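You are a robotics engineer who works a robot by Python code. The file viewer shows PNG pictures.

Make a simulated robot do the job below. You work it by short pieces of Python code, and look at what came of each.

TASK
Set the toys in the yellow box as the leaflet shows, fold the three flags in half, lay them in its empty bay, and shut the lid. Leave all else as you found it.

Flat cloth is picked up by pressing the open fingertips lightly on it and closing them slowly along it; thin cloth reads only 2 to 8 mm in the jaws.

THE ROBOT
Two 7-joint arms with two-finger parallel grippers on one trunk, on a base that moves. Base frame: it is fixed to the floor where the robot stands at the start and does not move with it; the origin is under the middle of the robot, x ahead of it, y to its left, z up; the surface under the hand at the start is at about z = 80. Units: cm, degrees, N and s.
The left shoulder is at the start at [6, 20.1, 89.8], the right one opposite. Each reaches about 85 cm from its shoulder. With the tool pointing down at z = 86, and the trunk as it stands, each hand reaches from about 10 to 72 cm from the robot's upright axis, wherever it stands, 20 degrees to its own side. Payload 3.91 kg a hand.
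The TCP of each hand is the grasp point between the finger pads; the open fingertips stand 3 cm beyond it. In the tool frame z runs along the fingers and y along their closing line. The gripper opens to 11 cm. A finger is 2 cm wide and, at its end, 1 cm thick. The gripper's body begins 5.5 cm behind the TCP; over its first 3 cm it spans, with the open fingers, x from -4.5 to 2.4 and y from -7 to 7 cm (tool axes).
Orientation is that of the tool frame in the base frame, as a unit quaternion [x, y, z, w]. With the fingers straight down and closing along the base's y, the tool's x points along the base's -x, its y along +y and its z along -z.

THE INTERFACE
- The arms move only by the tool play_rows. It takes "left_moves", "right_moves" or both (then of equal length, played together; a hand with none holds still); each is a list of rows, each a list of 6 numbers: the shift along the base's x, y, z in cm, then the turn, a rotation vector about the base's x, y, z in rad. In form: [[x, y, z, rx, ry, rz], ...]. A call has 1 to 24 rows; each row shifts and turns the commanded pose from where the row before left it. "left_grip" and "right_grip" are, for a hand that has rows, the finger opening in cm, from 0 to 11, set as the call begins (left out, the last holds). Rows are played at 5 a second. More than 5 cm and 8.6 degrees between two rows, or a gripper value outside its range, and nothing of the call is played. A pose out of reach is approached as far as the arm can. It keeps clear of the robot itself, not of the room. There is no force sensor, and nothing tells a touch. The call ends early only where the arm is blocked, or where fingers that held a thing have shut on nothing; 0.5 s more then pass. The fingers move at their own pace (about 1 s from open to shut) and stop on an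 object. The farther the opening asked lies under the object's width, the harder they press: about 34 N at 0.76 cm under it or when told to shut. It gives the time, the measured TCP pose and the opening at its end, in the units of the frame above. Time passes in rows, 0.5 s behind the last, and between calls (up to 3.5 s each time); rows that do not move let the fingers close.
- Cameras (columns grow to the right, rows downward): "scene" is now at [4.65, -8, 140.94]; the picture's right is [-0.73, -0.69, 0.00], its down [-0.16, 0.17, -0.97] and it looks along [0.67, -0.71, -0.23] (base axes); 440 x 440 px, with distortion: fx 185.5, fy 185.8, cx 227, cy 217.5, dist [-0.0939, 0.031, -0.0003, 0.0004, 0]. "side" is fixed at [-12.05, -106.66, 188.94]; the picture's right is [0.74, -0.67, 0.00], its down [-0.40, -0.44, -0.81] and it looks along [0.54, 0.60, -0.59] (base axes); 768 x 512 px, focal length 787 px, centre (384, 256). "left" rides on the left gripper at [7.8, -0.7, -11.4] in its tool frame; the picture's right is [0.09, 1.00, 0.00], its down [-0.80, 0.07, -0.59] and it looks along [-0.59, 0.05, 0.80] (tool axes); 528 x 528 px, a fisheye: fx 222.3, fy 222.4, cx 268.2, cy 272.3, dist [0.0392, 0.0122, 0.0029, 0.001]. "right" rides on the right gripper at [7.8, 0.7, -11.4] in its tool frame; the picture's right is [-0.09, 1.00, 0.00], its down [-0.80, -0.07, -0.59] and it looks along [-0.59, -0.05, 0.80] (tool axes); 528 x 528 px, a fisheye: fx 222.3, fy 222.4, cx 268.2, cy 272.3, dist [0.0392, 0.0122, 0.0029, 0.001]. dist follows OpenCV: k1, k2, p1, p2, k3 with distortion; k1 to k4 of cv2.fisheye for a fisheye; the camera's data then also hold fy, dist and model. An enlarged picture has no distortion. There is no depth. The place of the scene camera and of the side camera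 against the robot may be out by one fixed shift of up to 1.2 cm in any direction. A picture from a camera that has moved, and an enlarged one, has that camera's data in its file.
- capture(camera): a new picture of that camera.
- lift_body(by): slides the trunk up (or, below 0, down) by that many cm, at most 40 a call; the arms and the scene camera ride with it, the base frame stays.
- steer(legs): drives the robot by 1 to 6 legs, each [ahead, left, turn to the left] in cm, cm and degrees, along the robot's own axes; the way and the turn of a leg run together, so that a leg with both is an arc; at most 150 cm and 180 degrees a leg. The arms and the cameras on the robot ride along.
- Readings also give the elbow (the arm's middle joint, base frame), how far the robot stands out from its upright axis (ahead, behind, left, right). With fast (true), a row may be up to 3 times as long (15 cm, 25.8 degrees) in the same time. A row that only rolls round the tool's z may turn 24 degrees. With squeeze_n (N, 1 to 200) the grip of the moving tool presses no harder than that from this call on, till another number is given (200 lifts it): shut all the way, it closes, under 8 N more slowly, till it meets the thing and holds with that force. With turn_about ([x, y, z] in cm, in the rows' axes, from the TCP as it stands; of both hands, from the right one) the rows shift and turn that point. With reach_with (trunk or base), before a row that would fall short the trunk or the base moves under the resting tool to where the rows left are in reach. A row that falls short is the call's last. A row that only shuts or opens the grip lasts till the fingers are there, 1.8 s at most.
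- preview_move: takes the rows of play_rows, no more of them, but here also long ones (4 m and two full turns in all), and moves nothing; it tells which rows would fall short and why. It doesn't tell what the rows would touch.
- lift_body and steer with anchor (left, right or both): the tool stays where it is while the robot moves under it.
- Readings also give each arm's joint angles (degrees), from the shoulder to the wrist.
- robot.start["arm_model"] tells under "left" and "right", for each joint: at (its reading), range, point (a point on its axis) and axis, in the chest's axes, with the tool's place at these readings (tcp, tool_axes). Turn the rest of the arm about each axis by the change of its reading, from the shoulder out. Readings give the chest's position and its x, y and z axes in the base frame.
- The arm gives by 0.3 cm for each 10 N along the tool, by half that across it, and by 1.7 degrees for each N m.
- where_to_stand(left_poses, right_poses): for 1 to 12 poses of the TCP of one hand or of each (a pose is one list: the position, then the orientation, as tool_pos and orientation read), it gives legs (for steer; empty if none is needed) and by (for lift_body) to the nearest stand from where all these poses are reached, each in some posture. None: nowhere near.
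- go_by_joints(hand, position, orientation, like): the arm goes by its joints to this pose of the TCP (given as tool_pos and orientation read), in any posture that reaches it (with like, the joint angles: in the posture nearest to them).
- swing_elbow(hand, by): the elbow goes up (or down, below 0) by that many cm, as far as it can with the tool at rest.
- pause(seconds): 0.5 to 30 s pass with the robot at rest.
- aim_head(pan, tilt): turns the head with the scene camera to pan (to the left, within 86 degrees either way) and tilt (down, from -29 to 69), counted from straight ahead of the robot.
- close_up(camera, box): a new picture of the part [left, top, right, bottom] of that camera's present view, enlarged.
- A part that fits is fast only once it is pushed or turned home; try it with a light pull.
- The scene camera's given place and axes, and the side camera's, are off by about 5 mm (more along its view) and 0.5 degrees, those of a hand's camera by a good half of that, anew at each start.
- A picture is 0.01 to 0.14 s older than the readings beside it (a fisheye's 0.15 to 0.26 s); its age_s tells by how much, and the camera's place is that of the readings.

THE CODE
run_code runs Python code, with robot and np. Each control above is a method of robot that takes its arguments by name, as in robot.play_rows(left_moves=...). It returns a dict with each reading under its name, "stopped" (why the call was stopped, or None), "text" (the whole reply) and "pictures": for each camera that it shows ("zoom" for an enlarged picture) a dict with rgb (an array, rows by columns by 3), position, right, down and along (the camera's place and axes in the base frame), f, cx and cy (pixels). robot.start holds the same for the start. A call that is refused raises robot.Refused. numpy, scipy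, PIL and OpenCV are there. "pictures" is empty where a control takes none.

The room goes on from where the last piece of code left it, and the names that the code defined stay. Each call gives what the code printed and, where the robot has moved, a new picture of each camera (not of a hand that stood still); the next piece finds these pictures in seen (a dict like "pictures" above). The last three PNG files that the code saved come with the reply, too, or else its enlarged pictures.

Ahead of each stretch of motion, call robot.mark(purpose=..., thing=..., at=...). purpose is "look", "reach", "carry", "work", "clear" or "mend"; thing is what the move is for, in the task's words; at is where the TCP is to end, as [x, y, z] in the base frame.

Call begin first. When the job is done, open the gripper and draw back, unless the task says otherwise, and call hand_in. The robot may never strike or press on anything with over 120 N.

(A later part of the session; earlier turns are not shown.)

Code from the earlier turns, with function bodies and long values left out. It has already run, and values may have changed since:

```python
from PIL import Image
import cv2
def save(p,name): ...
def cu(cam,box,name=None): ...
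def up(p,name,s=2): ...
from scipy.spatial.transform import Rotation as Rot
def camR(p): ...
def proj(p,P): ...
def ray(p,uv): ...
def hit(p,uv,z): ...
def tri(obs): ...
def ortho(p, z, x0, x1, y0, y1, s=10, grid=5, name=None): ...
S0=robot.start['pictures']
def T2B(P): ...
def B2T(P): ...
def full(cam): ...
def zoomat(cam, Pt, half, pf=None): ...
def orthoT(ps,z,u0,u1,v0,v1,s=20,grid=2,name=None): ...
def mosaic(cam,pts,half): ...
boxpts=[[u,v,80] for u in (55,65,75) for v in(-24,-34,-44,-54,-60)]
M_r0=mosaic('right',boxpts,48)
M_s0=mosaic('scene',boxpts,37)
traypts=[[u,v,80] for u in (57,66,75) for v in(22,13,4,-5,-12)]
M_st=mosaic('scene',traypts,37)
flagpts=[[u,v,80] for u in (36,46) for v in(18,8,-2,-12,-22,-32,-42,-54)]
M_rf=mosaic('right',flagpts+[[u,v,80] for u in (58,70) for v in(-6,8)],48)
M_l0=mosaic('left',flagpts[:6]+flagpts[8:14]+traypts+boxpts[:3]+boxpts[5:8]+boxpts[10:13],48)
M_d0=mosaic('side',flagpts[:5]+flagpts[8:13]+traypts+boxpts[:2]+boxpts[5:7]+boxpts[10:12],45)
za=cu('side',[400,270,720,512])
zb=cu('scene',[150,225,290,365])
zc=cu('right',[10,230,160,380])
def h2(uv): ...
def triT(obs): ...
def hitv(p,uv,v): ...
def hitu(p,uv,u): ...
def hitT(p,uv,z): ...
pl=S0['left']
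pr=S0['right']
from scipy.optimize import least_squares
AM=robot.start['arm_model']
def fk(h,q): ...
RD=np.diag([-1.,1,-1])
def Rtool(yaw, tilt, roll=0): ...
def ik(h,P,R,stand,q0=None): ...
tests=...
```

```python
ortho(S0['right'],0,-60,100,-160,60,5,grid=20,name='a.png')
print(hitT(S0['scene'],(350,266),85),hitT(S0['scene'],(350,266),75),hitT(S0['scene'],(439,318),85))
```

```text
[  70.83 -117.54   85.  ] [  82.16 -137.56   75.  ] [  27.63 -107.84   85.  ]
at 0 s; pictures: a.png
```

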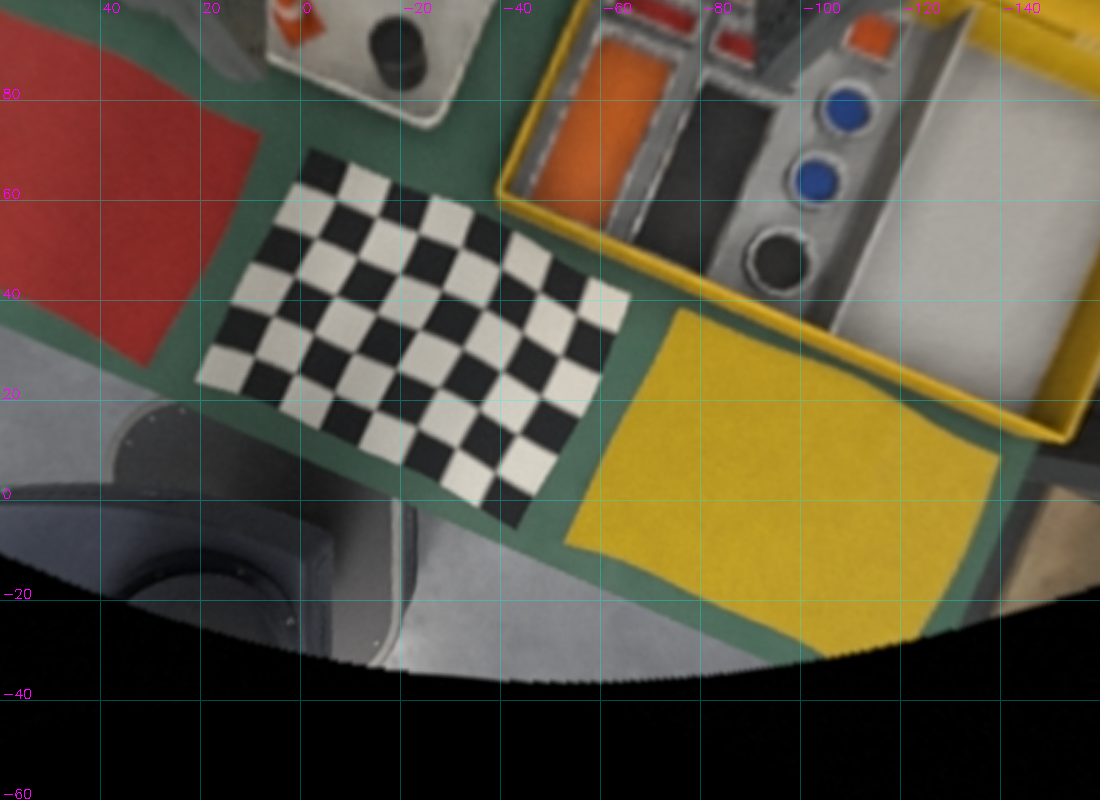

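```python
def show(r):
    for k in ('stopped','clock','left_tool_pos','left_orientation','left_opening','left_joint angles','left_elbow','right_tool_pos','right_orientation','right_opening','right_joint angles','right_elbow','robot x, y, heading','chest position','head pan, tilt'):
        if k in r: print(k,r[k])
robot.mark(purpose='reach',thing='toys on the tray',at=[33.5,-33.5,114.7])
r=robot.steer(legs=[[2.5,-18,-23.3]]);show(r)
robot.mark(purpose='look',thing='toys and yellow box',at=list(r['left_tool_pos']))
r=robot.aim_head(pan=0,tilt=48);show(r)
print(r['text'])
```

```text
stopped None
clock 1.9
left_tool_pos [33.33, -33.34, 114.67]
left_orientation [0.201, 0.98, 0.002, -0.001]
left_opening 11.0
left_joint angles [-53.2, 29.7, -10.4, 49.2, -10.3, 115.2, 40.2]
left_elbow [20.6, -7.9, 122.0]
right_tool_pos [17.62, -67.55, 111.64]
right_orientation [0.201, 0.98, 0.002, -0.001]
right_opening 11.0
right_joint angles [21.4, 3.6, 18.5, 63.3, -22.6, 110.7, -11.4]
right_elbow [-6.5, -50.8, 121.2]
robot x, y, heading [-1.18, -17.98, -23.1]
chest position [-1.0, -17.98, 89.79]
head pan, tilt [-46.5, 13.3]
stopped None
clock 3.5
left_tool_pos [33.35, -33.3, 114.67]
left_orientation [0.201, 0.98, 0.002, -0.001]
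left_opening 11.0
left_joint angles [-53.2, 29.7, -10.4, 49.3, -10.3, 115.2, 40.2]
left_elbow [20.6, -7.9, 122.0]
right_tool_pos [17.66, -67.51, 111.66]
right_orientation [0.201, 0.98, 0.001, 0.0]
right_opening 11.0
right_joint angles [21.3, 3.6, 18.5, 63.3, -22.6, 110.7, -11.4]
right_elbow [-6.5, -50.8, 121.2]
robot x, y, heading [-1.17, -17.98, -23.1]
chest position [-0.99, -17.96, 89.79]
head pan, tilt [-0.1, 48.0]
clock: 3.5
left_tool_pos: [33.35, -33.3, 114.67]
left_orientation: [0.201, 0.98, 0.002, -0.001]
left_opening: 11.0
left_joint angles: [-53.2, 29.7, -10.4, 49.3, -10.3, 115.2, 40.2]
left_elbow: [20.6, -7.9, 122.0]
right_tool_pos: [17.66, -67.51, 111.66]
right_orientation: [0.201, 0.98, 0.001, 0.0]
right_opening: 11.0
right_joint angles: [21.3, 3.6, 18.5, 63.3, -22.6, 110.7, -11.4]
right_elbow: [-6.5, -50.8, 121.2]
trunk travel left (down, up): [-34.2, 24.8]
robot x, y, heading: [-1.17, -17.98, -23.1]
stands out: [43.0, 29.0, 30.0, 45.0]
chest position: [-0.99, -17.96, 89.79]
chest axes: [[0.9196, -0.3928, -0.0013], [0.3928, 0.9196, 0.0009], [0.0009, -0.0013, 1.0]]
head pan, tilt: [-0.1, 48.0]
at 3 s; pictures: scene, right, left, side
```

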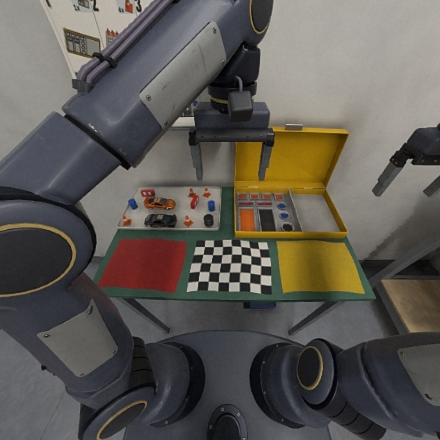

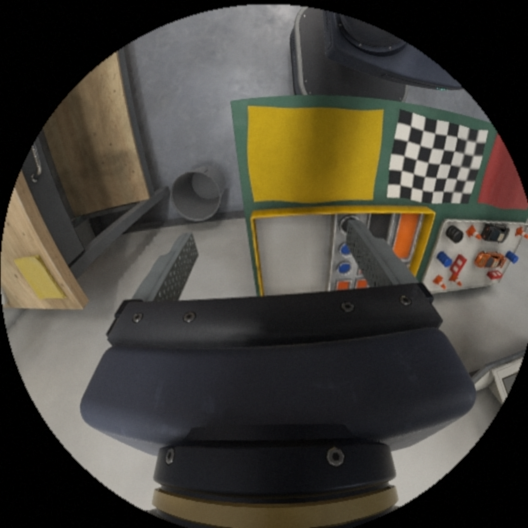

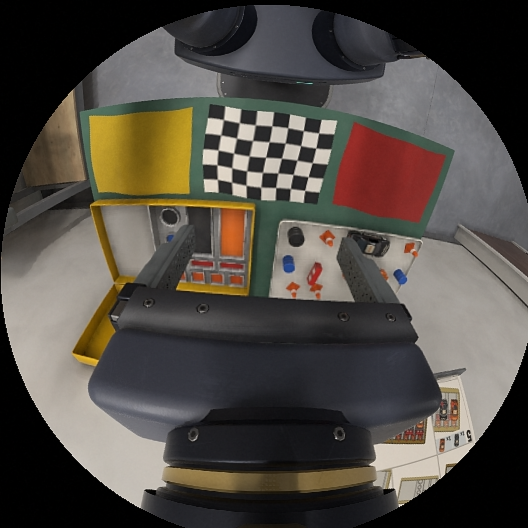

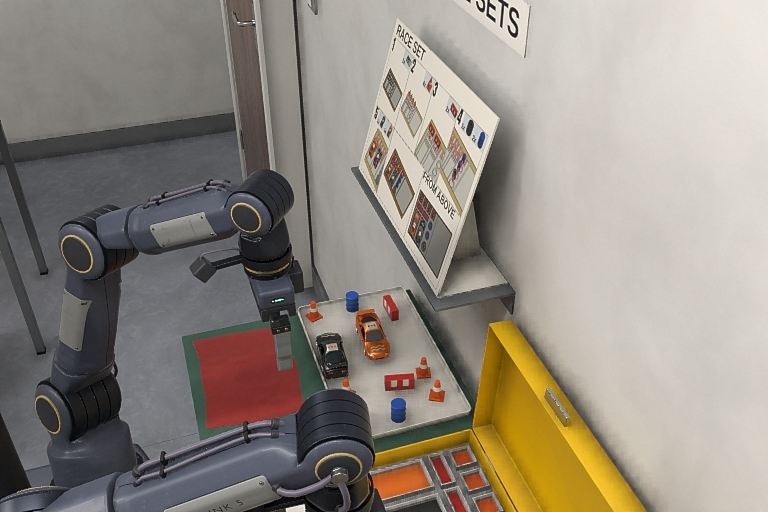

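```python
allpts=[[u,v,80] for u in (35,45,56,65,74) for v in(20,11,2,-7,-16,-25,-34,-43,-52,-58)]
M_s1=mosaic('scene',allpts,37)
M_l1=mosaic('left',allpts,44)
M_r1=mosaic('right',allpts,44)
M_d1=mosaic('side',flagpts[:3]+flagpts[8:11]+traypts+boxpts[:2]+boxpts[5:7]+boxpts[10:12],43)
def best(ps,Pt,margin=25):
    # the sharpest picture of the list that holds the point
    b=None
    for p in ps:
        uv=proj(p,T2B(Pt));h,w=p['rgb'].shape[:2]
        m=min(uv[0],uv[1],w-uv[0],h-uv[1])
        if m<margin: continue
        d=np.linalg.norm(proj(p,T2B(np.array(Pt)+[0.1,0.1,0]))-uv)
        sc=d*min(1,m/100)
        if b is None or sc>b[0]: b=(sc,p)
    return None if b is None else b[1]
def srt(ps): return [ps[0]]+sorted(ps[1:],key=lambda p:p['f'])
orthoT(srt(M_s1),80.4,48,82,-62,28,17,name='a.png')
orthoT(srt(M_l1),80.4,48,82,-62,28,17,name='b.png')
orthoT(srt(M_r1),80.4,48,82,-62,28,17,name='c.png')
```

```text
at 3 s; pictures: a.png, b.png, c.png
```

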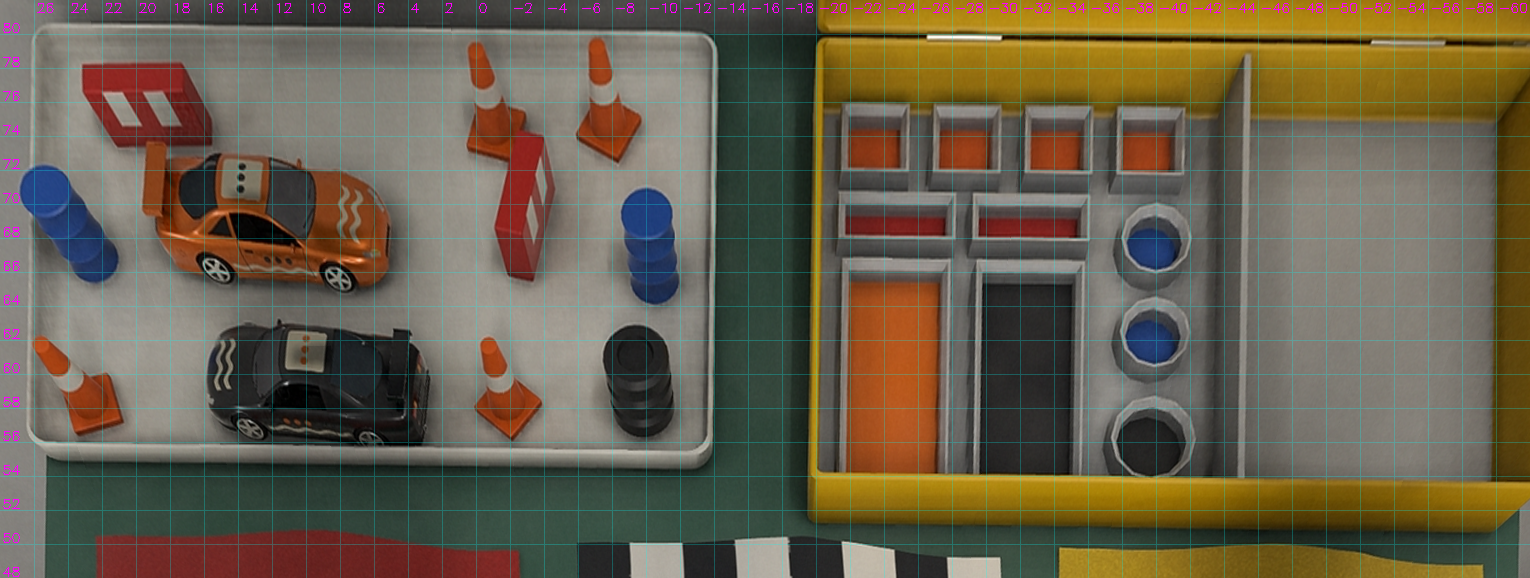

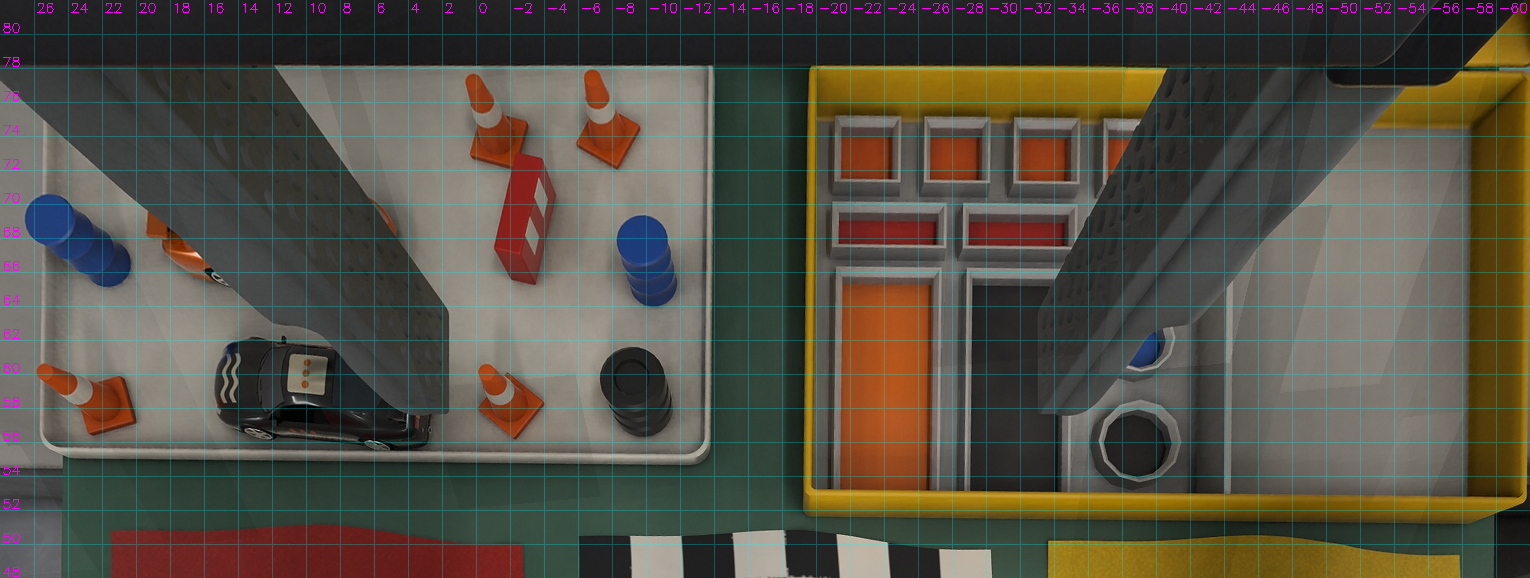

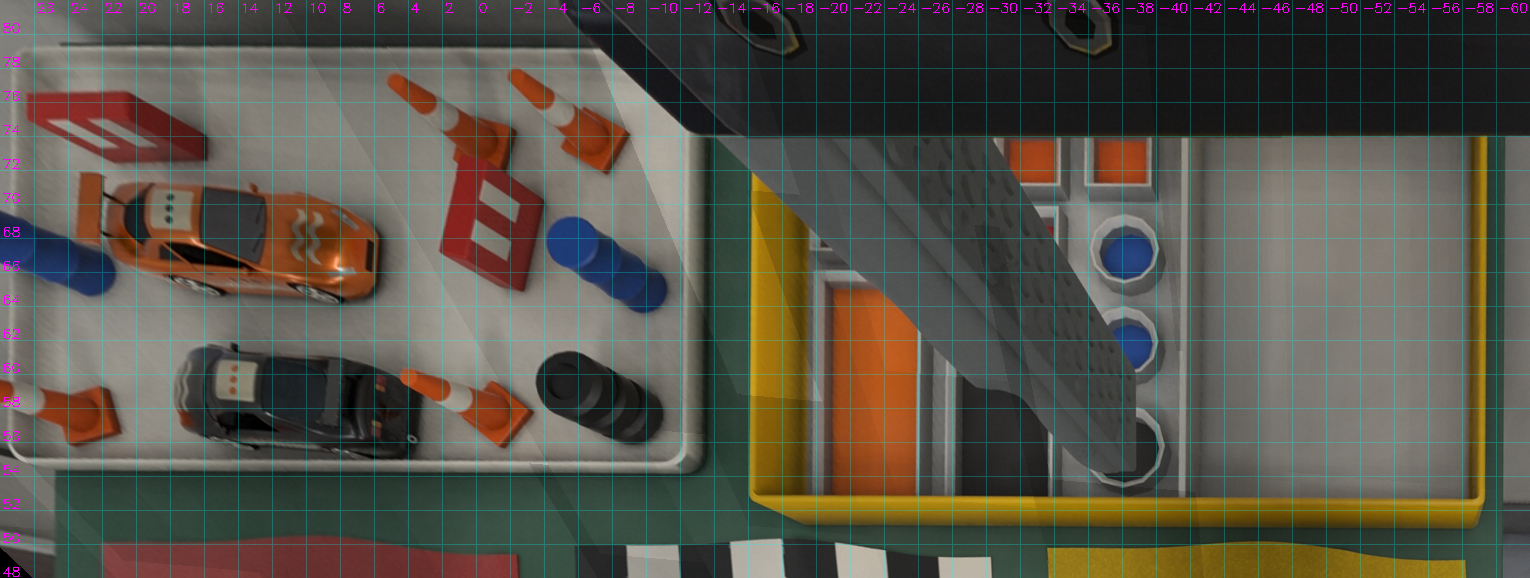

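```python
CORR={c:np.zeros(6) for c in('scene','side','left','right')}
def cor(p,cam,c=None):
    c=CORR[cam] if c is None else c
    R=camR(p); q=dict(p)
    q['position']=np.array(p['position'],float)+R.T@c[:3]
    R2=Rot.from_rotvec(c[3:]).as_matrix().T@R
    q['right'],q['down'],q['along']=R2
    return q
VIEWS={'s0':('scene',M_s0+M_st[1:]+[zb]),'s1':('scene',M_s1),'l0':('left',M_l0),'l1':('left',M_l1),'r0':('right',M_r0+M_rf[1:]),'r1':('right',M_r1),'d':('side',M_d0),'d1':('side',M_d1)}
def patch(p,Pt,half,s=40):
    return orthoT(p,Pt[2],Pt[0]-half,Pt[0]+half,Pt[1]-half,Pt[1]+half,s,grid=0)
def px2T(Pt,half,s,c,r): return np.array([Pt[0]+half-(r+.5)/s,Pt[1]+half-(c+.5)/s,Pt[2]])
def match(ref,img,mask=None):
    A=ref.astype(np.float32);B=img.astype(np.float32)
    A=cv2.GaussianBlur(A,(0,0),1.5);B=cv2.GaussianBlur(B,(0,0),1.5)
    res=cv2.matchTemplate(B,A,cv2.TM_CCOEFF_NORMED) if mask is None else cv2.matchTemplate(B,A,cv2.TM_CCOEFF_NORMED,mask=mask)
    res=np.nan_to_num(res,nan=0,posinf=0,neginf=0)
    _,mx,_,(c,r)=cv2.minMaxLoc(res)
    if not(0<c<res.shape[1]-1 and 0<r<res.shape[0]-1): return None,0
    dc=.5*(res[r,c-1]-res[r,c+1])/(res[r,c-1]-2*mx+res[r,c+1]-1e-12);dr=.5*(res[r-1,c]-res[r+1,c])/(res[r-1,c]-2*mx+res[r+1,c]-1e-12)
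    return (c+dc+(A.shape[1]-1)/2,r+dr+(A.shape[0]-1)/2),mx
FE={}
def addfeat(name,Pt,half,refv='s1',circ=False):
    cam,ps=VIEWS[refv]; p=best(ps,Pt); pc=cor(p,cam)
    FE[name]=dict(P=np.array(Pt,float),half=half,refv=refv,refp=p,refuv=proj(pc,T2B(Pt)),obs={},circ=circ)
def observe(name,views,thr=.9,srch=.9):
    F=FE[name];cam=VIEWS[F['refv']][0];pc=cor(F['refp'],cam)
    Pr=hitT(pc,F['refuv'],F['P'][2]);ref=patch(pc,Pr,F['half'])
    mask=None
    if F['circ']:
        n=ref.shape[0];yy,xx=np.mgrid[:n,:n];mask=np.repeat((np.hypot(xx-(n-1)/2,yy-(n-1)/2)<n/2)[...,None],3,2).astype(np.float32)
    for vn in views:
        cam,ps=VIEWS[vn];p=best(ps,F['P'],12)
        F['obs'].pop(vn,None)
        if p is None or (p.get('dist') is not None): continue
        pc=cor(p,cam);H=F['half']+srch
        cr,sc=match(ref,patch(pc,F['P'],H),mask)
        if sc>thr: F['obs'][vn]=(p,proj(pc,T2B(px2T(F['P'],H,40,*cr))),sc)
im=orthoT(srt(M_s1),80.2,28,54,-34,-2,20,grid=0)
g=cv2.cvtColor(im,cv2.COLOR_RGB2GRAY)
ok,cs=cv2.findChessboardCornersSB(g,(7,5));print(ok)
for i,c in enumerate(cs[:,0]): addfeat('k%d'%i,[54-(c[1]+.5)/20,-2-(c[0]+.5)/20,80.2],.8)
for n,(u,v) in dict(f1=(50.5,22.5),f2=(49.7,-2.5),f3=(32.3,23.2),f4=(31.5,-1.5),f5=(49.8,-34.2),f6=(48.7,-58.5),f7=(31.5,-33.3),f8=(30.6,-57.5),f9=(49.2,-30.7),f10=(31.9,-5.1)).items(): addfeat(n,[u,v,80.2],.8)
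def s1hit(u,v,z):
    p=M_s1[0];return hitT(p,proj(p,T2B([u,v,80.4])),z)
addfeat('roofO',s1hit(71.5,13.8,83.7),1.0);addfeat('roofB',s1hit(61.3,10.05,83.7),1.0)
addfeat('drumR',s1hit(69.45,-10.0,84.6),1.55,circ=True);addfeat('drumL',s1hit(70.7,25.4,84.6),1.55,circ=True)
addfeat('po1',[65.4,-21.9,80.5],.35);addfeat('po2',[65.4,-27.1,80.5],.35);addfeat('pb1',[65.3,-29.7,80.5],.35)
for i,v in enumerate((-21.9,-27.3,-32.7,-38.05)): addfeat('pc%d'%i,[74.35,v,80.5],.35)
for n in FE: observe(n,VIEWS)
for n in FE:
    if n[0]!='k' or n in('k0','k34'): print(n,{k:round(o[2],2) for k,o in FE[n]['obs'].items()})
```

```text
True
k0 {'s1': 1.0, 'l0': 1.0, 'l1': 1.0, 'r0': 1.0, 'r1': 1.0}
k34 {'s0': 1.0, 's1': 1.0, 'l0': 1.0, 'l1': 1.0, 'r0': 1.0, 'r1': 1.0, 'd': 1.0}
f1 {'s1': 1.0, 'l0': 0.98, 'l1': 0.99, 'r0': 1.0}
f2 {'s0': 0.99, 's1': 1.0, 'l0': 0.99, 'l1': 0.99, 'r0': 0.99, 'r1': 0.97, 'd': 0.98}
f3 {'s1': 1.0}
f4 {'s1': 1.0, 'l0': 0.98, 'l1': 0.99, 'r0': 0.99, 'd': 0.91, 'd1': 0.91}
f5 {'s0': 1.0, 's1': 1.0, 'l1': 0.99, 'r0': 0.99, 'r1': 0.99}
f6 {'s1': 1.0, 'r0': 0.99}
f7 {'s1': 1.0, 'l0': 0.98, 'r0': 0.99, 'r1': 1.0}
f8 {'s1': 1.0, 'r0': 1.0}
f9 {'s0': 1.0, 's1': 1.0, 'l0': 1.0, 'l1': 1.0, 'r0': 1.0, 'r1': 1.0}
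f10 {'s1': 1.0, 'l0': 1.0, 'l1': 1.0, 'r0': 1.0, 'r1': 0.99, 'd': 1.0}
roofO {'s0': 0.96, 's1': 1.0, 'l0': 0.94}
roofB {'s0': 0.91, 's1': 0.99}
drumR {'s0': 0.96, 's1': 1.0, 'l1': 0.96, 'r0': 0.95}
drumL {'s1': 1.0}
po1 {'s0': 0.93, 's1': 1.0, 'l1': 0.97, 'r0': 0.98, 'd': 0.94, 'd1': 0.94}
po2 {'s0': 0.92, 's1': 1.0, 'l1': 0.96, 'r0': 0.91}
pb1 {'s0': 0.97, 's1': 1.0, 'l1': 0.99, 'r0': 0.98, 'd': 0.92, 'd1': 0.92}
pc0 {'s0': 0.96, 's1': 1.0, 'l1': 0.96, 'r0': 0.98}
pc1 {'s0': 0.97, 's1': 1.0, 'l1': 0.97, 'r0': 0.97}
pc2 {'s0': 0.96, 's1': 1.0, 'l1': 0.98}
pc3 {'s0': 0.92, 's1': 0.99, 'l1': 0.95}
at 3 s; pictures: none, as the robot has not moved
```

```python
from scipy.sparse import lil_matrix
CAMS=['scene','side','left','right']
PRI={'scene':[.5,.5,.8]+[np.radians(.5)]*3,'side':[.7,.7,1.]+[np.radians(.5)]*3,'left':[.25]*3+[np.radians(.25)]*3,'right':[.25]*3+[np.radians(.25)]*3}
VC={}
def corv(p,vn): return cor(p,VIEWS[vn][0],CORR[VIEWS[vn][0]]+VC.get(vn,np.zeros(6)))
def BA(extra=None,verbose=True):
    names=[n for n in FE if len(FE[n]['obs'])>=2]
    vs=list(VIEWS)
    O=[]
    for i,n in enumerate(names):
        for vn,(p,uv,sc) in FE[n]['obs'].items():
            R=camR(p);O.append((i,CAMS.index(VIEWS[vn][0]),vs.index(vn),np.array(p['position'],float),R,R@ray(p,uv),(.02 if n[0] in 'k' else .04)))
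    I=np.array([o[0] for o in O]);C=np.array([o[1] for o in O]);V=np.array([o[2] for o in O]);PO=np.array([o[3] for o in O]);RR=np.array([o[4] for o in O]);D=np.array([o[5] for o in O]);SG=np.array([o[6] for o in O])
    nv=len(vs)
    vp=np.array([.04]*3+[np.radians(.05)]*3)
    def res(x,raw=False):
        cc=x[:24].reshape(4,6);vc=x[24:24+6*nv].reshape(nv,6);X=x[24+6*nv:].reshape(-1,3)
        c=cc[C]+vc[V]
        o=PO+np.einsum('nji,nj->ni',RR,c[:,:3])
        d=np.einsum('nji,nj->ni',RR,Rot.from_rotvec(c[:,3:]).apply(D))
        e=np.cross(X[I]-o,d)
        if raw: return np.linalg.norm(e,axis=1)
        e=e/SG[:,None]; n2=(e**2).sum(1,keepdims=True); e=e/(1+n2/9)**.25
        out=[e.ravel(),(cc/np.array([PRI[k] for k in CAMS])).ravel(),(vc/vp).ravel()]
        if extra: out.append(extra(cc,vc,vs))
        return np.concatenate(out)
    x0=np.r_[np.concatenate([CORR[k] for k in CAMS]),np.concatenate([VC.get(v,np.zeros(6)) for v in vs]),np.concatenate([T2B(FE[n]['P']) for n in names])]
    s=least_squares(res,x0,x_scale='jac',max_nfev=40)
    x=s.x
    for i,k in enumerate(CAMS): CORR[k]=x[6*i:6*i+6].copy()
    for i,v in enumerate(vs): VC[v]=x[24+6*i:30+6*i].copy()
    for i,n in enumerate(names): FE[n]['P']=B2T(x[24+6*nv+3*i:24+6*nv+3*i+3])
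    e=res(x,True)
    if verbose:
        sd=np.sqrt(np.diag(np.linalg.inv(s.jac.T@s.jac)))
        for i,k in enumerate(CAMS): print(k,CORR[k][:3],np.degrees(CORR[k][3:]),'sd',sd[6*i:6*i+3],np.degrees(sd[6*i+3:6*i+6]))
        for i,v in enumerate(vs): print(v,(V==i).sum(),round(float(np.sqrt((e[V==i]**2).mean())),3) if (V==i).any() else None,VC[v][:3],np.degrees(VC[v][3:]))
        print('pt sd',sd[24+6*nv:][:3], 'checker z',np.mean([FE[n]['P'][2] for n in names if n[0]=='k']),np.std([FE[n]['P'][2] for n in names if n[0]=='k']))
BA()
for n in FE: observe(n,VIEWS,.88,.7)
BA()
for n in FE:
    if n[0]!='k': print(n,FE[n]['P'],list(FE[n]['obs']))
```

```text
scene [0.11 0.1  0.95] [-0.04 -0.27 -0.17] sd [0.12 0.12 0.11] [0.12 0.1  0.09]
side [0.   0.21 0.23] [0.26 0.03 0.32] sd [0.31 0.3  0.29] [0.12 0.14 0.11]
left [-0.04 -0.03 -0.88] [ 0.07  0.06 -0.02] sd [0.12 0.14 0.12] [0.11 0.09 0.09]
right [-0.09 -0.04 -0.11] [-0.04 -0.08  0.24] sd [0.14 0.14 0.13] [0.12 0.09 0.09]
s0 26 0.027 [-0.    0.05 -0.  ] [-0.07 -0.03  0.  ]
s1 54 0.016 [ 0.01 -0.05  0.01] [ 0.07  0.03 -0.  ]
l0 42 0.006 [ 0.01  0.   -0.01] [-0.02  0.02 -0.  ]
l1 49 0.01 [-0.01 -0.   -0.02] [ 0.02 -0.01  0.  ]
r0 50 0.013 [0.02 0.   0.01] [0.01 0.01 0.03]
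r1 40 0.006 [-0.02 -0.   -0.01] [-0.01 -0.02 -0.02]
d 30 0.011 [-0.    0.    0.01] [ 0. -0. -0.]
d1 3 0.027 [ 0.  0. -0.] [-0.    0.    0.01]
pt sd [0.14 0.14 0.16] checker z 80.58282231265645 0.01270589083194653
scene [0.12 0.09 0.97] [-0.07 -0.29 -0.17] sd [0.12 0.12 0.1 ] [0.11 0.09 0.08]
side [-0.    0.39  0.32] [0.33 0.   0.29] sd [0.28 0.25 0.28] [0.1  0.13 0.1 ]
left [-0.05 -0.05 -0.88] [ 0.07  0.11 -0.03] sd [0.12 0.14 0.12] [0.11 0.09 0.08]
right [-0.07 -0.09 -0.13] [-0.11 -0.06  0.22] sd [0.14 0.14 0.12] [0.11 0.09 0.09]
s0 26 0.025 [-0.01  0.05  0.  ] [-0.07 -0.03  0.01]
s1 55 0.019 [ 0.01 -0.05  0.  ] [ 0.07  0.03 -0.01]
l0 43 0.006 [ 0.01  0.   -0.02] [-0.02  0.   -0.01]
l1 53 0.013 [-0.01 -0.   -0.01] [ 0.02 -0.    0.  ]
r0 50 0.016 [0.02 0.   0.03] [0.02 0.02 0.03]
r1 46 0.048 [-0.02 -0.   -0.03] [-0.03 -0.03 -0.02]
d 33 0.011 [-0.  0.  0.] [ 0. -0.  0.]
d1 6 0.019 [ 0. -0. -0.] [-0.  0.  0.]
pt sd [0.13 0.14 0.15] checker z 80.58766210268244 0.011907597929192394
f1 [50.14 21.87 80.61] ['s1', 'l0', 'l1', 'r0', 'r1', 'd']
f2 [49.45 -2.63 80.6 ] ['s0', 's1', 'l0', 'l1', 'r0', 'r1', 'd']
f3 [32.3 23.2 80.2] ['s1']
f4 [31.59 -1.79 80.74] ['s1', 'l0', 'l1', 'r0', 'd', 'd1']
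f5 [ 49.61 -33.63  80.74] ['s0', 's1', 'l0', 'l1', 'r0', 'r1']
f6 [ 48.69 -57.4   80.61] ['s1', 'l1', 'r0', 'r1']
f7 [ 31.77 -32.88  80.66] ['s1', 'l0', 'l1', 'r0', 'r1']
f8 [ 31.02 -56.55  80.59] ['s1', 'l1', 'r0', 'r1']
f9 [ 49.05 -30.25  80.64] ['s0', 's1', 'l0', 'l1', 'r0', 'r1']
f10 [32.03 -5.28 80.63] ['s1', 'l0', 'l1', 'r0', 'r1', 'd']
roofO [66.74 11.37 84.46] ['s0', 's1', 'l0']
roofB [57.63  7.96 84.27] ['s0', 's1']
drumR [ 64.8  -10.4   84.58] ['s0', 's1', 'l1', 'r0']
drumL [65.91 21.87 84.5 ] ['s1', 'l1']
po1 [ 64.29 -21.52  81.58] ['s0', 's1', 'l1', 'r0', 'r1', 'd1']
po2 [ 64.47 -26.58  81.35] ['s0', 's1', 'l1', 'r0']
pb1 [ 64.27 -29.05  81.54] ['s0', 's1', 'l1', 'r0', 'd', 'd1']
pc0 [ 73.03 -21.47  81.53] ['s0', 's1', 'l1', 'r0', 'd', 'd1']
pc1 [ 72.98 -26.67  81.55] ['s0', 's1', 'l1', 'r0', 'd', 'd1']
pc2 [ 72.91 -31.89  81.57] ['s0', 's1', 'l1', 'r1', 'd', 'd1']
pc3 [ 72.71 -36.99  81.74] ['s0', 's1', 'l1', 'r1']
at 3 s; pictures: none, as the robot has not moved
```

```python
LAST=r
def tool(h,r=None):
    r=r or LAST
    return np.array(r[h+'_tool_pos'],float),Rot.from_quat(r[h+'_orientation']).as_matrix()
def fingerpts(op):
    out=[]
    for s in(-1,1):
        for x in(-1,1):
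            for y in (0,1): out.append([x,s*(op/2+y),3])
    return np.array(out)
ims=[];ZF={}
for h in('left','right'):
    pf=full(h);P,R=tool(h)
    for s in(-1,1):
        c=P+R@np.array([0,s*5.8,1.3]);z=zoomat(h,B2T(c),40,pf);ZF[h,s]=z
        im=cv2.resize(z['rgb'],None,fx=1.5,fy=1.5,interpolation=cv2.INTER_CUBIC)
        im=np.clip((im/255.)**.7*255,0,255).astype(np.uint8)
        for q,col in((z,(255,0,0)),(cor(z,h),(0,255,0))):
            for uv in proj(q,P+fingerpts(11)@R.T): cv2.circle(im,tuple(int(round(t)) for t in (uv+.5)*1.5-.5),2,col,-1)
        ims.append(im)
Image.fromarray(np.hstack(ims[:2])).save('a.png');Image.fromarray(np.hstack(ims[2:])).save('b.png')
```

```text
at 3 s; pictures: a.png, b.png
```

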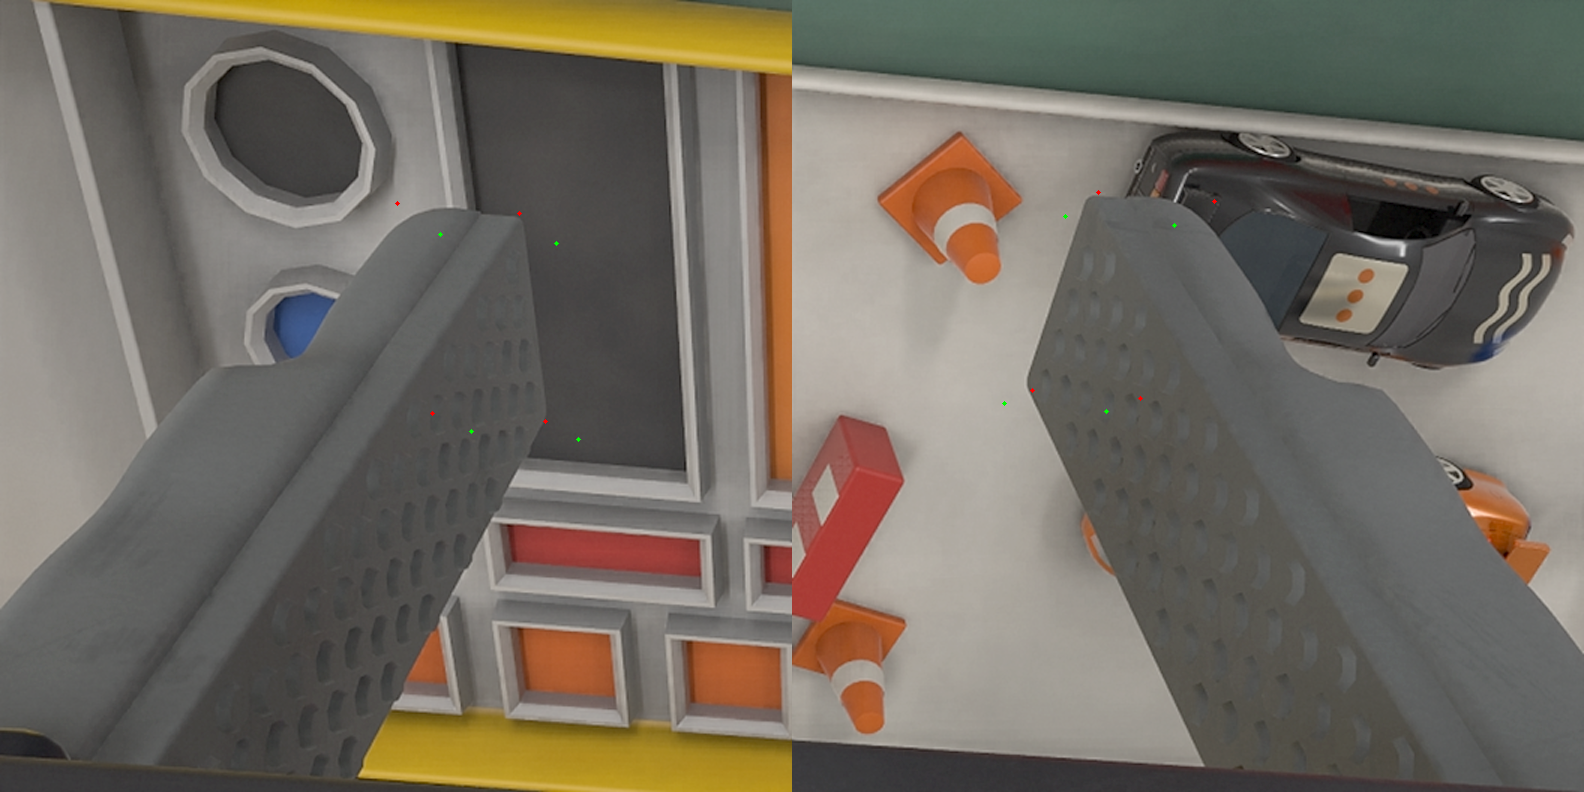

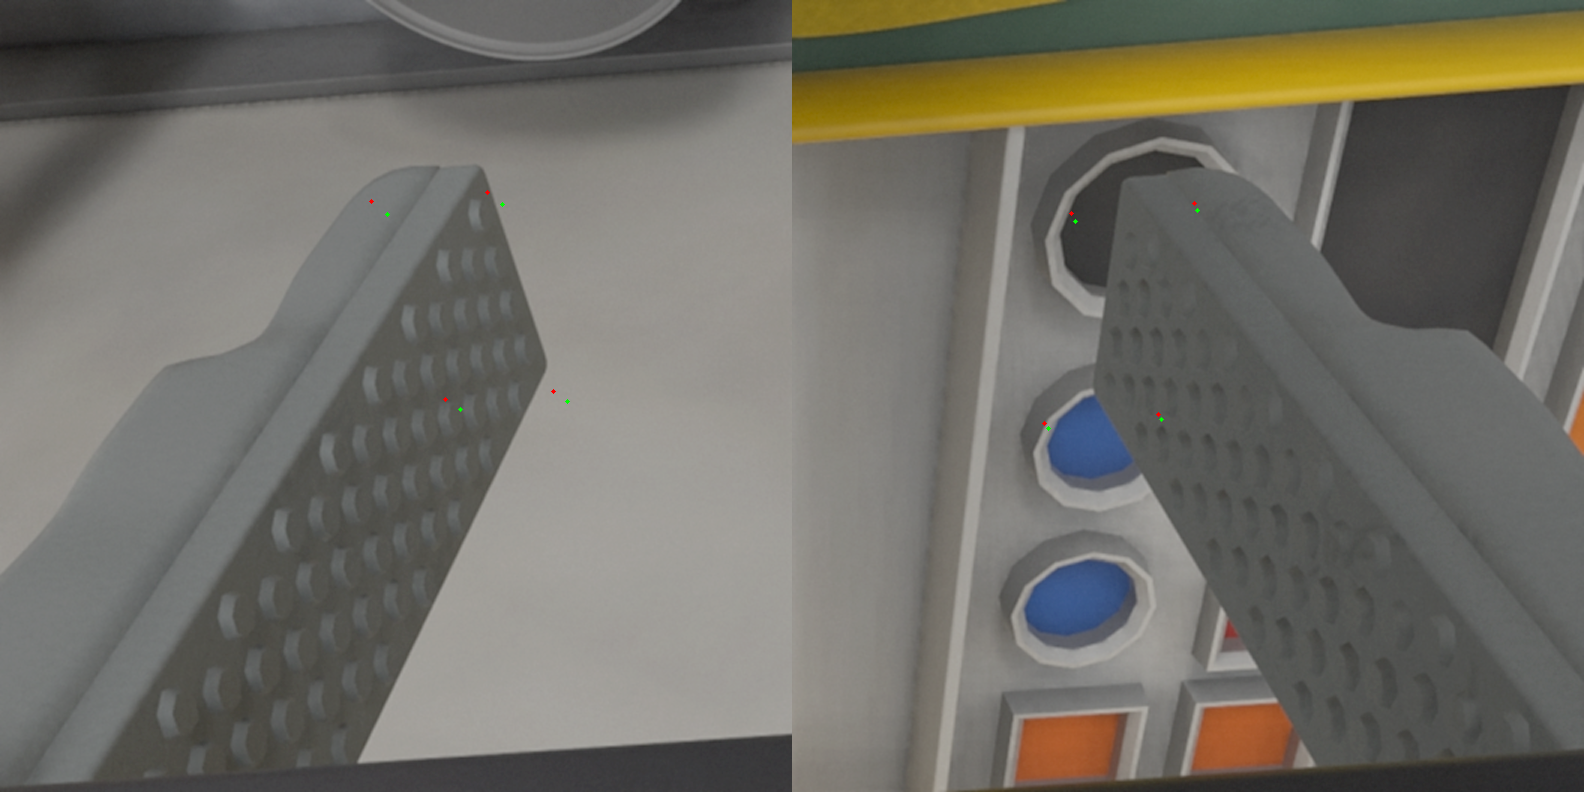

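```python
FING=[]
def addfing(h,z,uv,pt,P,R):
    Rc=camR(z);FING.append((CAMS.index(h),np.array(z['position'],float),Rc,Rc@ray(z,uv),P+R@np.array(pt,float)))
for h,s,a,b in(('left',-1,(524,215),(546,422)),('left',1,(295,195),(235,385)),('right',-1,(482,164),(548,366)),('right',1,(330,177),(302,389))):
    P,R=tool(h)
    for uv,x in((a,1),(b,-1)): addfing(h,ZF[h,s],(np.array(uv)+.5)/1.5-.5,[x,s*5.5,3],P,R)
def extra(cc,vc,vs):
    out=[]
    for ci,o,Rc,d,X in FING:
        c=cc[ci];out.append(np.cross(X-o-Rc.T@c[:3],Rc.T@Rot.from_rotvec(c[3:]).apply(d))/.04)
    return np.concatenate(out)
PRI['scene'][2]=1.3;PRI['side'][2]=1.5;PRI['left'][2]=.6;PRI['right'][2]=.6
BA(extra)
print(extra(np.array([CORR[k] for k in CAMS]),None,None).reshape(-1,3)*.04)
for n in FE:
    if n[0]!='k': print(n,FE[n]['P'],list(FE[n]['obs']))
```

```text
scene [0.02 0.06 1.42] [-0.25 -0.37 -0.18] sd [0.07 0.08 0.06] [0.09 0.07 0.07]
side [0.82 0.52 0.1 ] [ 0.3  -0.1   0.34] sd [0.24 0.22 0.15] [0.1  0.1  0.09]
left [-0.02  0.09 -0.24] [ 0.15  0.16 -0.06] sd [0.03 0.03 0.05] [0.1  0.07 0.06]
right [-0.2   0.16  0.59] [0.03 0.   0.17] sd [0.03 0.03 0.05] [0.1  0.07 0.06]
s0 26 0.031 [-0.04  0.1  -0.04] [-0.14 -0.06  0.04]
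s1 55 0.019 [ 0.04 -0.1   0.04] [ 0.13  0.06 -0.04]
l0 43 0.008 [ 0.02  0.01 -0.03] [-0.03  0.01 -0.01]
l1 53 0.015 [-0.02  0.03 -0.01] [ 0.02 -0.   -0.  ]
r0 50 0.015 [ 0.02 -0.03  0.01] [0.04 0.03 0.04]
r1 46 0.05 [-0.03 -0.02 -0.04] [-0.01 -0.04 -0.03]
d 33 0.011 [0. 0. 0.] [ 0. -0.  0.]
d1 6 0.019 [ 0. -0. -0.] [-0.  0.  0.]
pt sd [0.05 0.04 0.07] checker z 79.85911652996492 0.013789329603521288
[[-0.02 -0.   -0.01]
 [-0.05 -0.01 -0.02]
 [ 0.01 -0.03  0.  ]
 [ 0.05  0.01  0.04]
 [-0.02 -0.   -0.  ]
 [-0.    0.05 -0.03]
 [ 0.   -0.02 -0.  ]
 [ 0.04  0.03  0.03]]
f1 [50.63 22.22 79.88] ['s1', 'l0', 'l1', 'r0', 'r1', 'd']
f2 [49.97 -2.43 79.86] ['s0', 's1', 'l0', 'l1', 'r0', 'r1', 'd']
f3 [32.3 23.2 80.2] ['s1']
f4 [31.99 -1.61 80.04] ['s1', 'l0', 'l1', 'r0', 'd', 'd1']
f5 [ 50.16 -33.64  79.99] ['s0', 's1', 'l0', 'l1', 'r0', 'r1']
f6 [ 49.26 -57.58  79.86] ['s1', 'l1', 'r0', 'r1']
f7 [ 32.21 -32.91  79.94] ['s1', 'l0', 'l1', 'r0', 'r1']
f8 [ 31.47 -56.74  79.87] ['s1', 'l1', 'r0', 'r1']
f9 [ 49.59 -30.24  79.89] ['s0', 's1', 'l0', 'l1', 'r0', 'r1']
f10 [32.44 -5.12 79.92] ['s1', 'l0', 'l1', 'r0', 'r1', 'd']
roofO [67.35 11.68 83.74] ['s0', 's1', 'l0']
roofB [58.31  8.3  83.43] ['s0', 's1']
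drumR [ 65.44 -10.24  83.84] ['s0', 's1', 'l1', 'r0']
drumL [66.51 22.25 83.77] ['s1', 'l1']
po1 [ 64.94 -21.43  80.8 ] ['s0', 's1', 'l1', 'r0', 'r1', 'd1']
po2 [ 65.13 -26.52  80.55] ['s0', 's1', 'l1', 'r0']
pb1 [ 64.93 -29.01  80.76] ['s0', 's1', 'l1', 'r0', 'd', 'd1']
pc0 [ 73.74 -21.37  80.73] ['s0', 's1', 'l1', 'r0', 'd', 'd1']
pc1 [ 73.69 -26.61  80.75] ['s0', 's1', 'l1', 'r0', 'd', 'd1']
pc2 [ 73.62 -31.86  80.77] ['s0', 's1', 'l1', 'r1', 'd', 'd1']
pc3 [ 73.45 -37.    80.92] ['s0', 's1', 'l1', 'r1']
at 3 s; pictures: none, as the robot has not moved
```

```python
def VP(vn): 
    ps=VIEWS[vn][1]; return [corv(p,vn) for p in [ps[0]]+sorted([q for q in ps[1:] if q.get('dist') is None],key=lambda p:p['f'])]
def multi(vns,z,u0,u1,v0,v1,s=40,grid=1,name=None,ncol=None):
    ims=[orthoT(VP(vn) if isinstance(vn,str) else vn,z,u0,u1,v0,v1,s,grid) for vn in vns]
    ncol=ncol or len(ims)
    while len(ims)%ncol: ims.append(ims[0]*0)
    im=np.vstack([np.hstack(ims[i:i+ncol]) for i in range(0,len(ims),ncol)])
    if name: Image.fromarray(im).save(name)
    return im
multi(['s1','l1','r0','d'],81.5,64,77,-37,-18,40,1,'a.png',2);
```

```text
at 3 s; pictures: a.png
```

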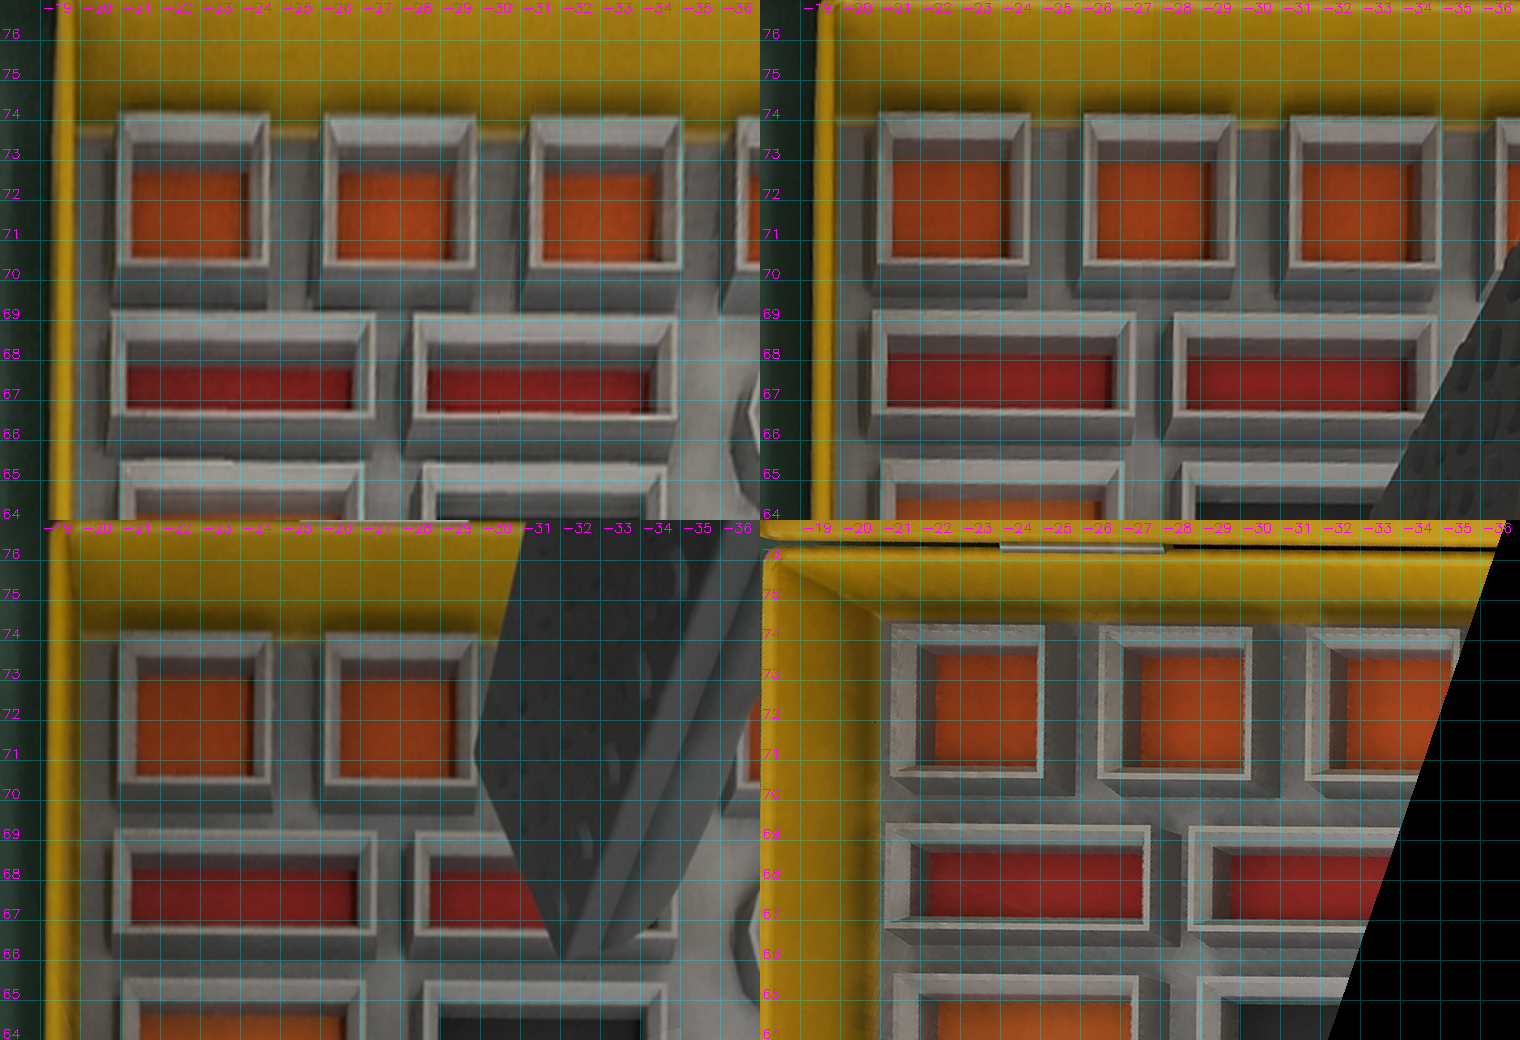

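```python
multi(['s1','l1','r0','d'],81.05,64,77,-37,-18,40,1,'a.png',2);
multi(['s1','r0','r1'],81.05,50,77,-45,-33,40,1,'b.png',3);
multi(['l1','r0'],81.05,50,67,-37,-18,40,1,'c.png',2);
```

```text
at 3 s; pictures: a.png, b.png, c.png
```

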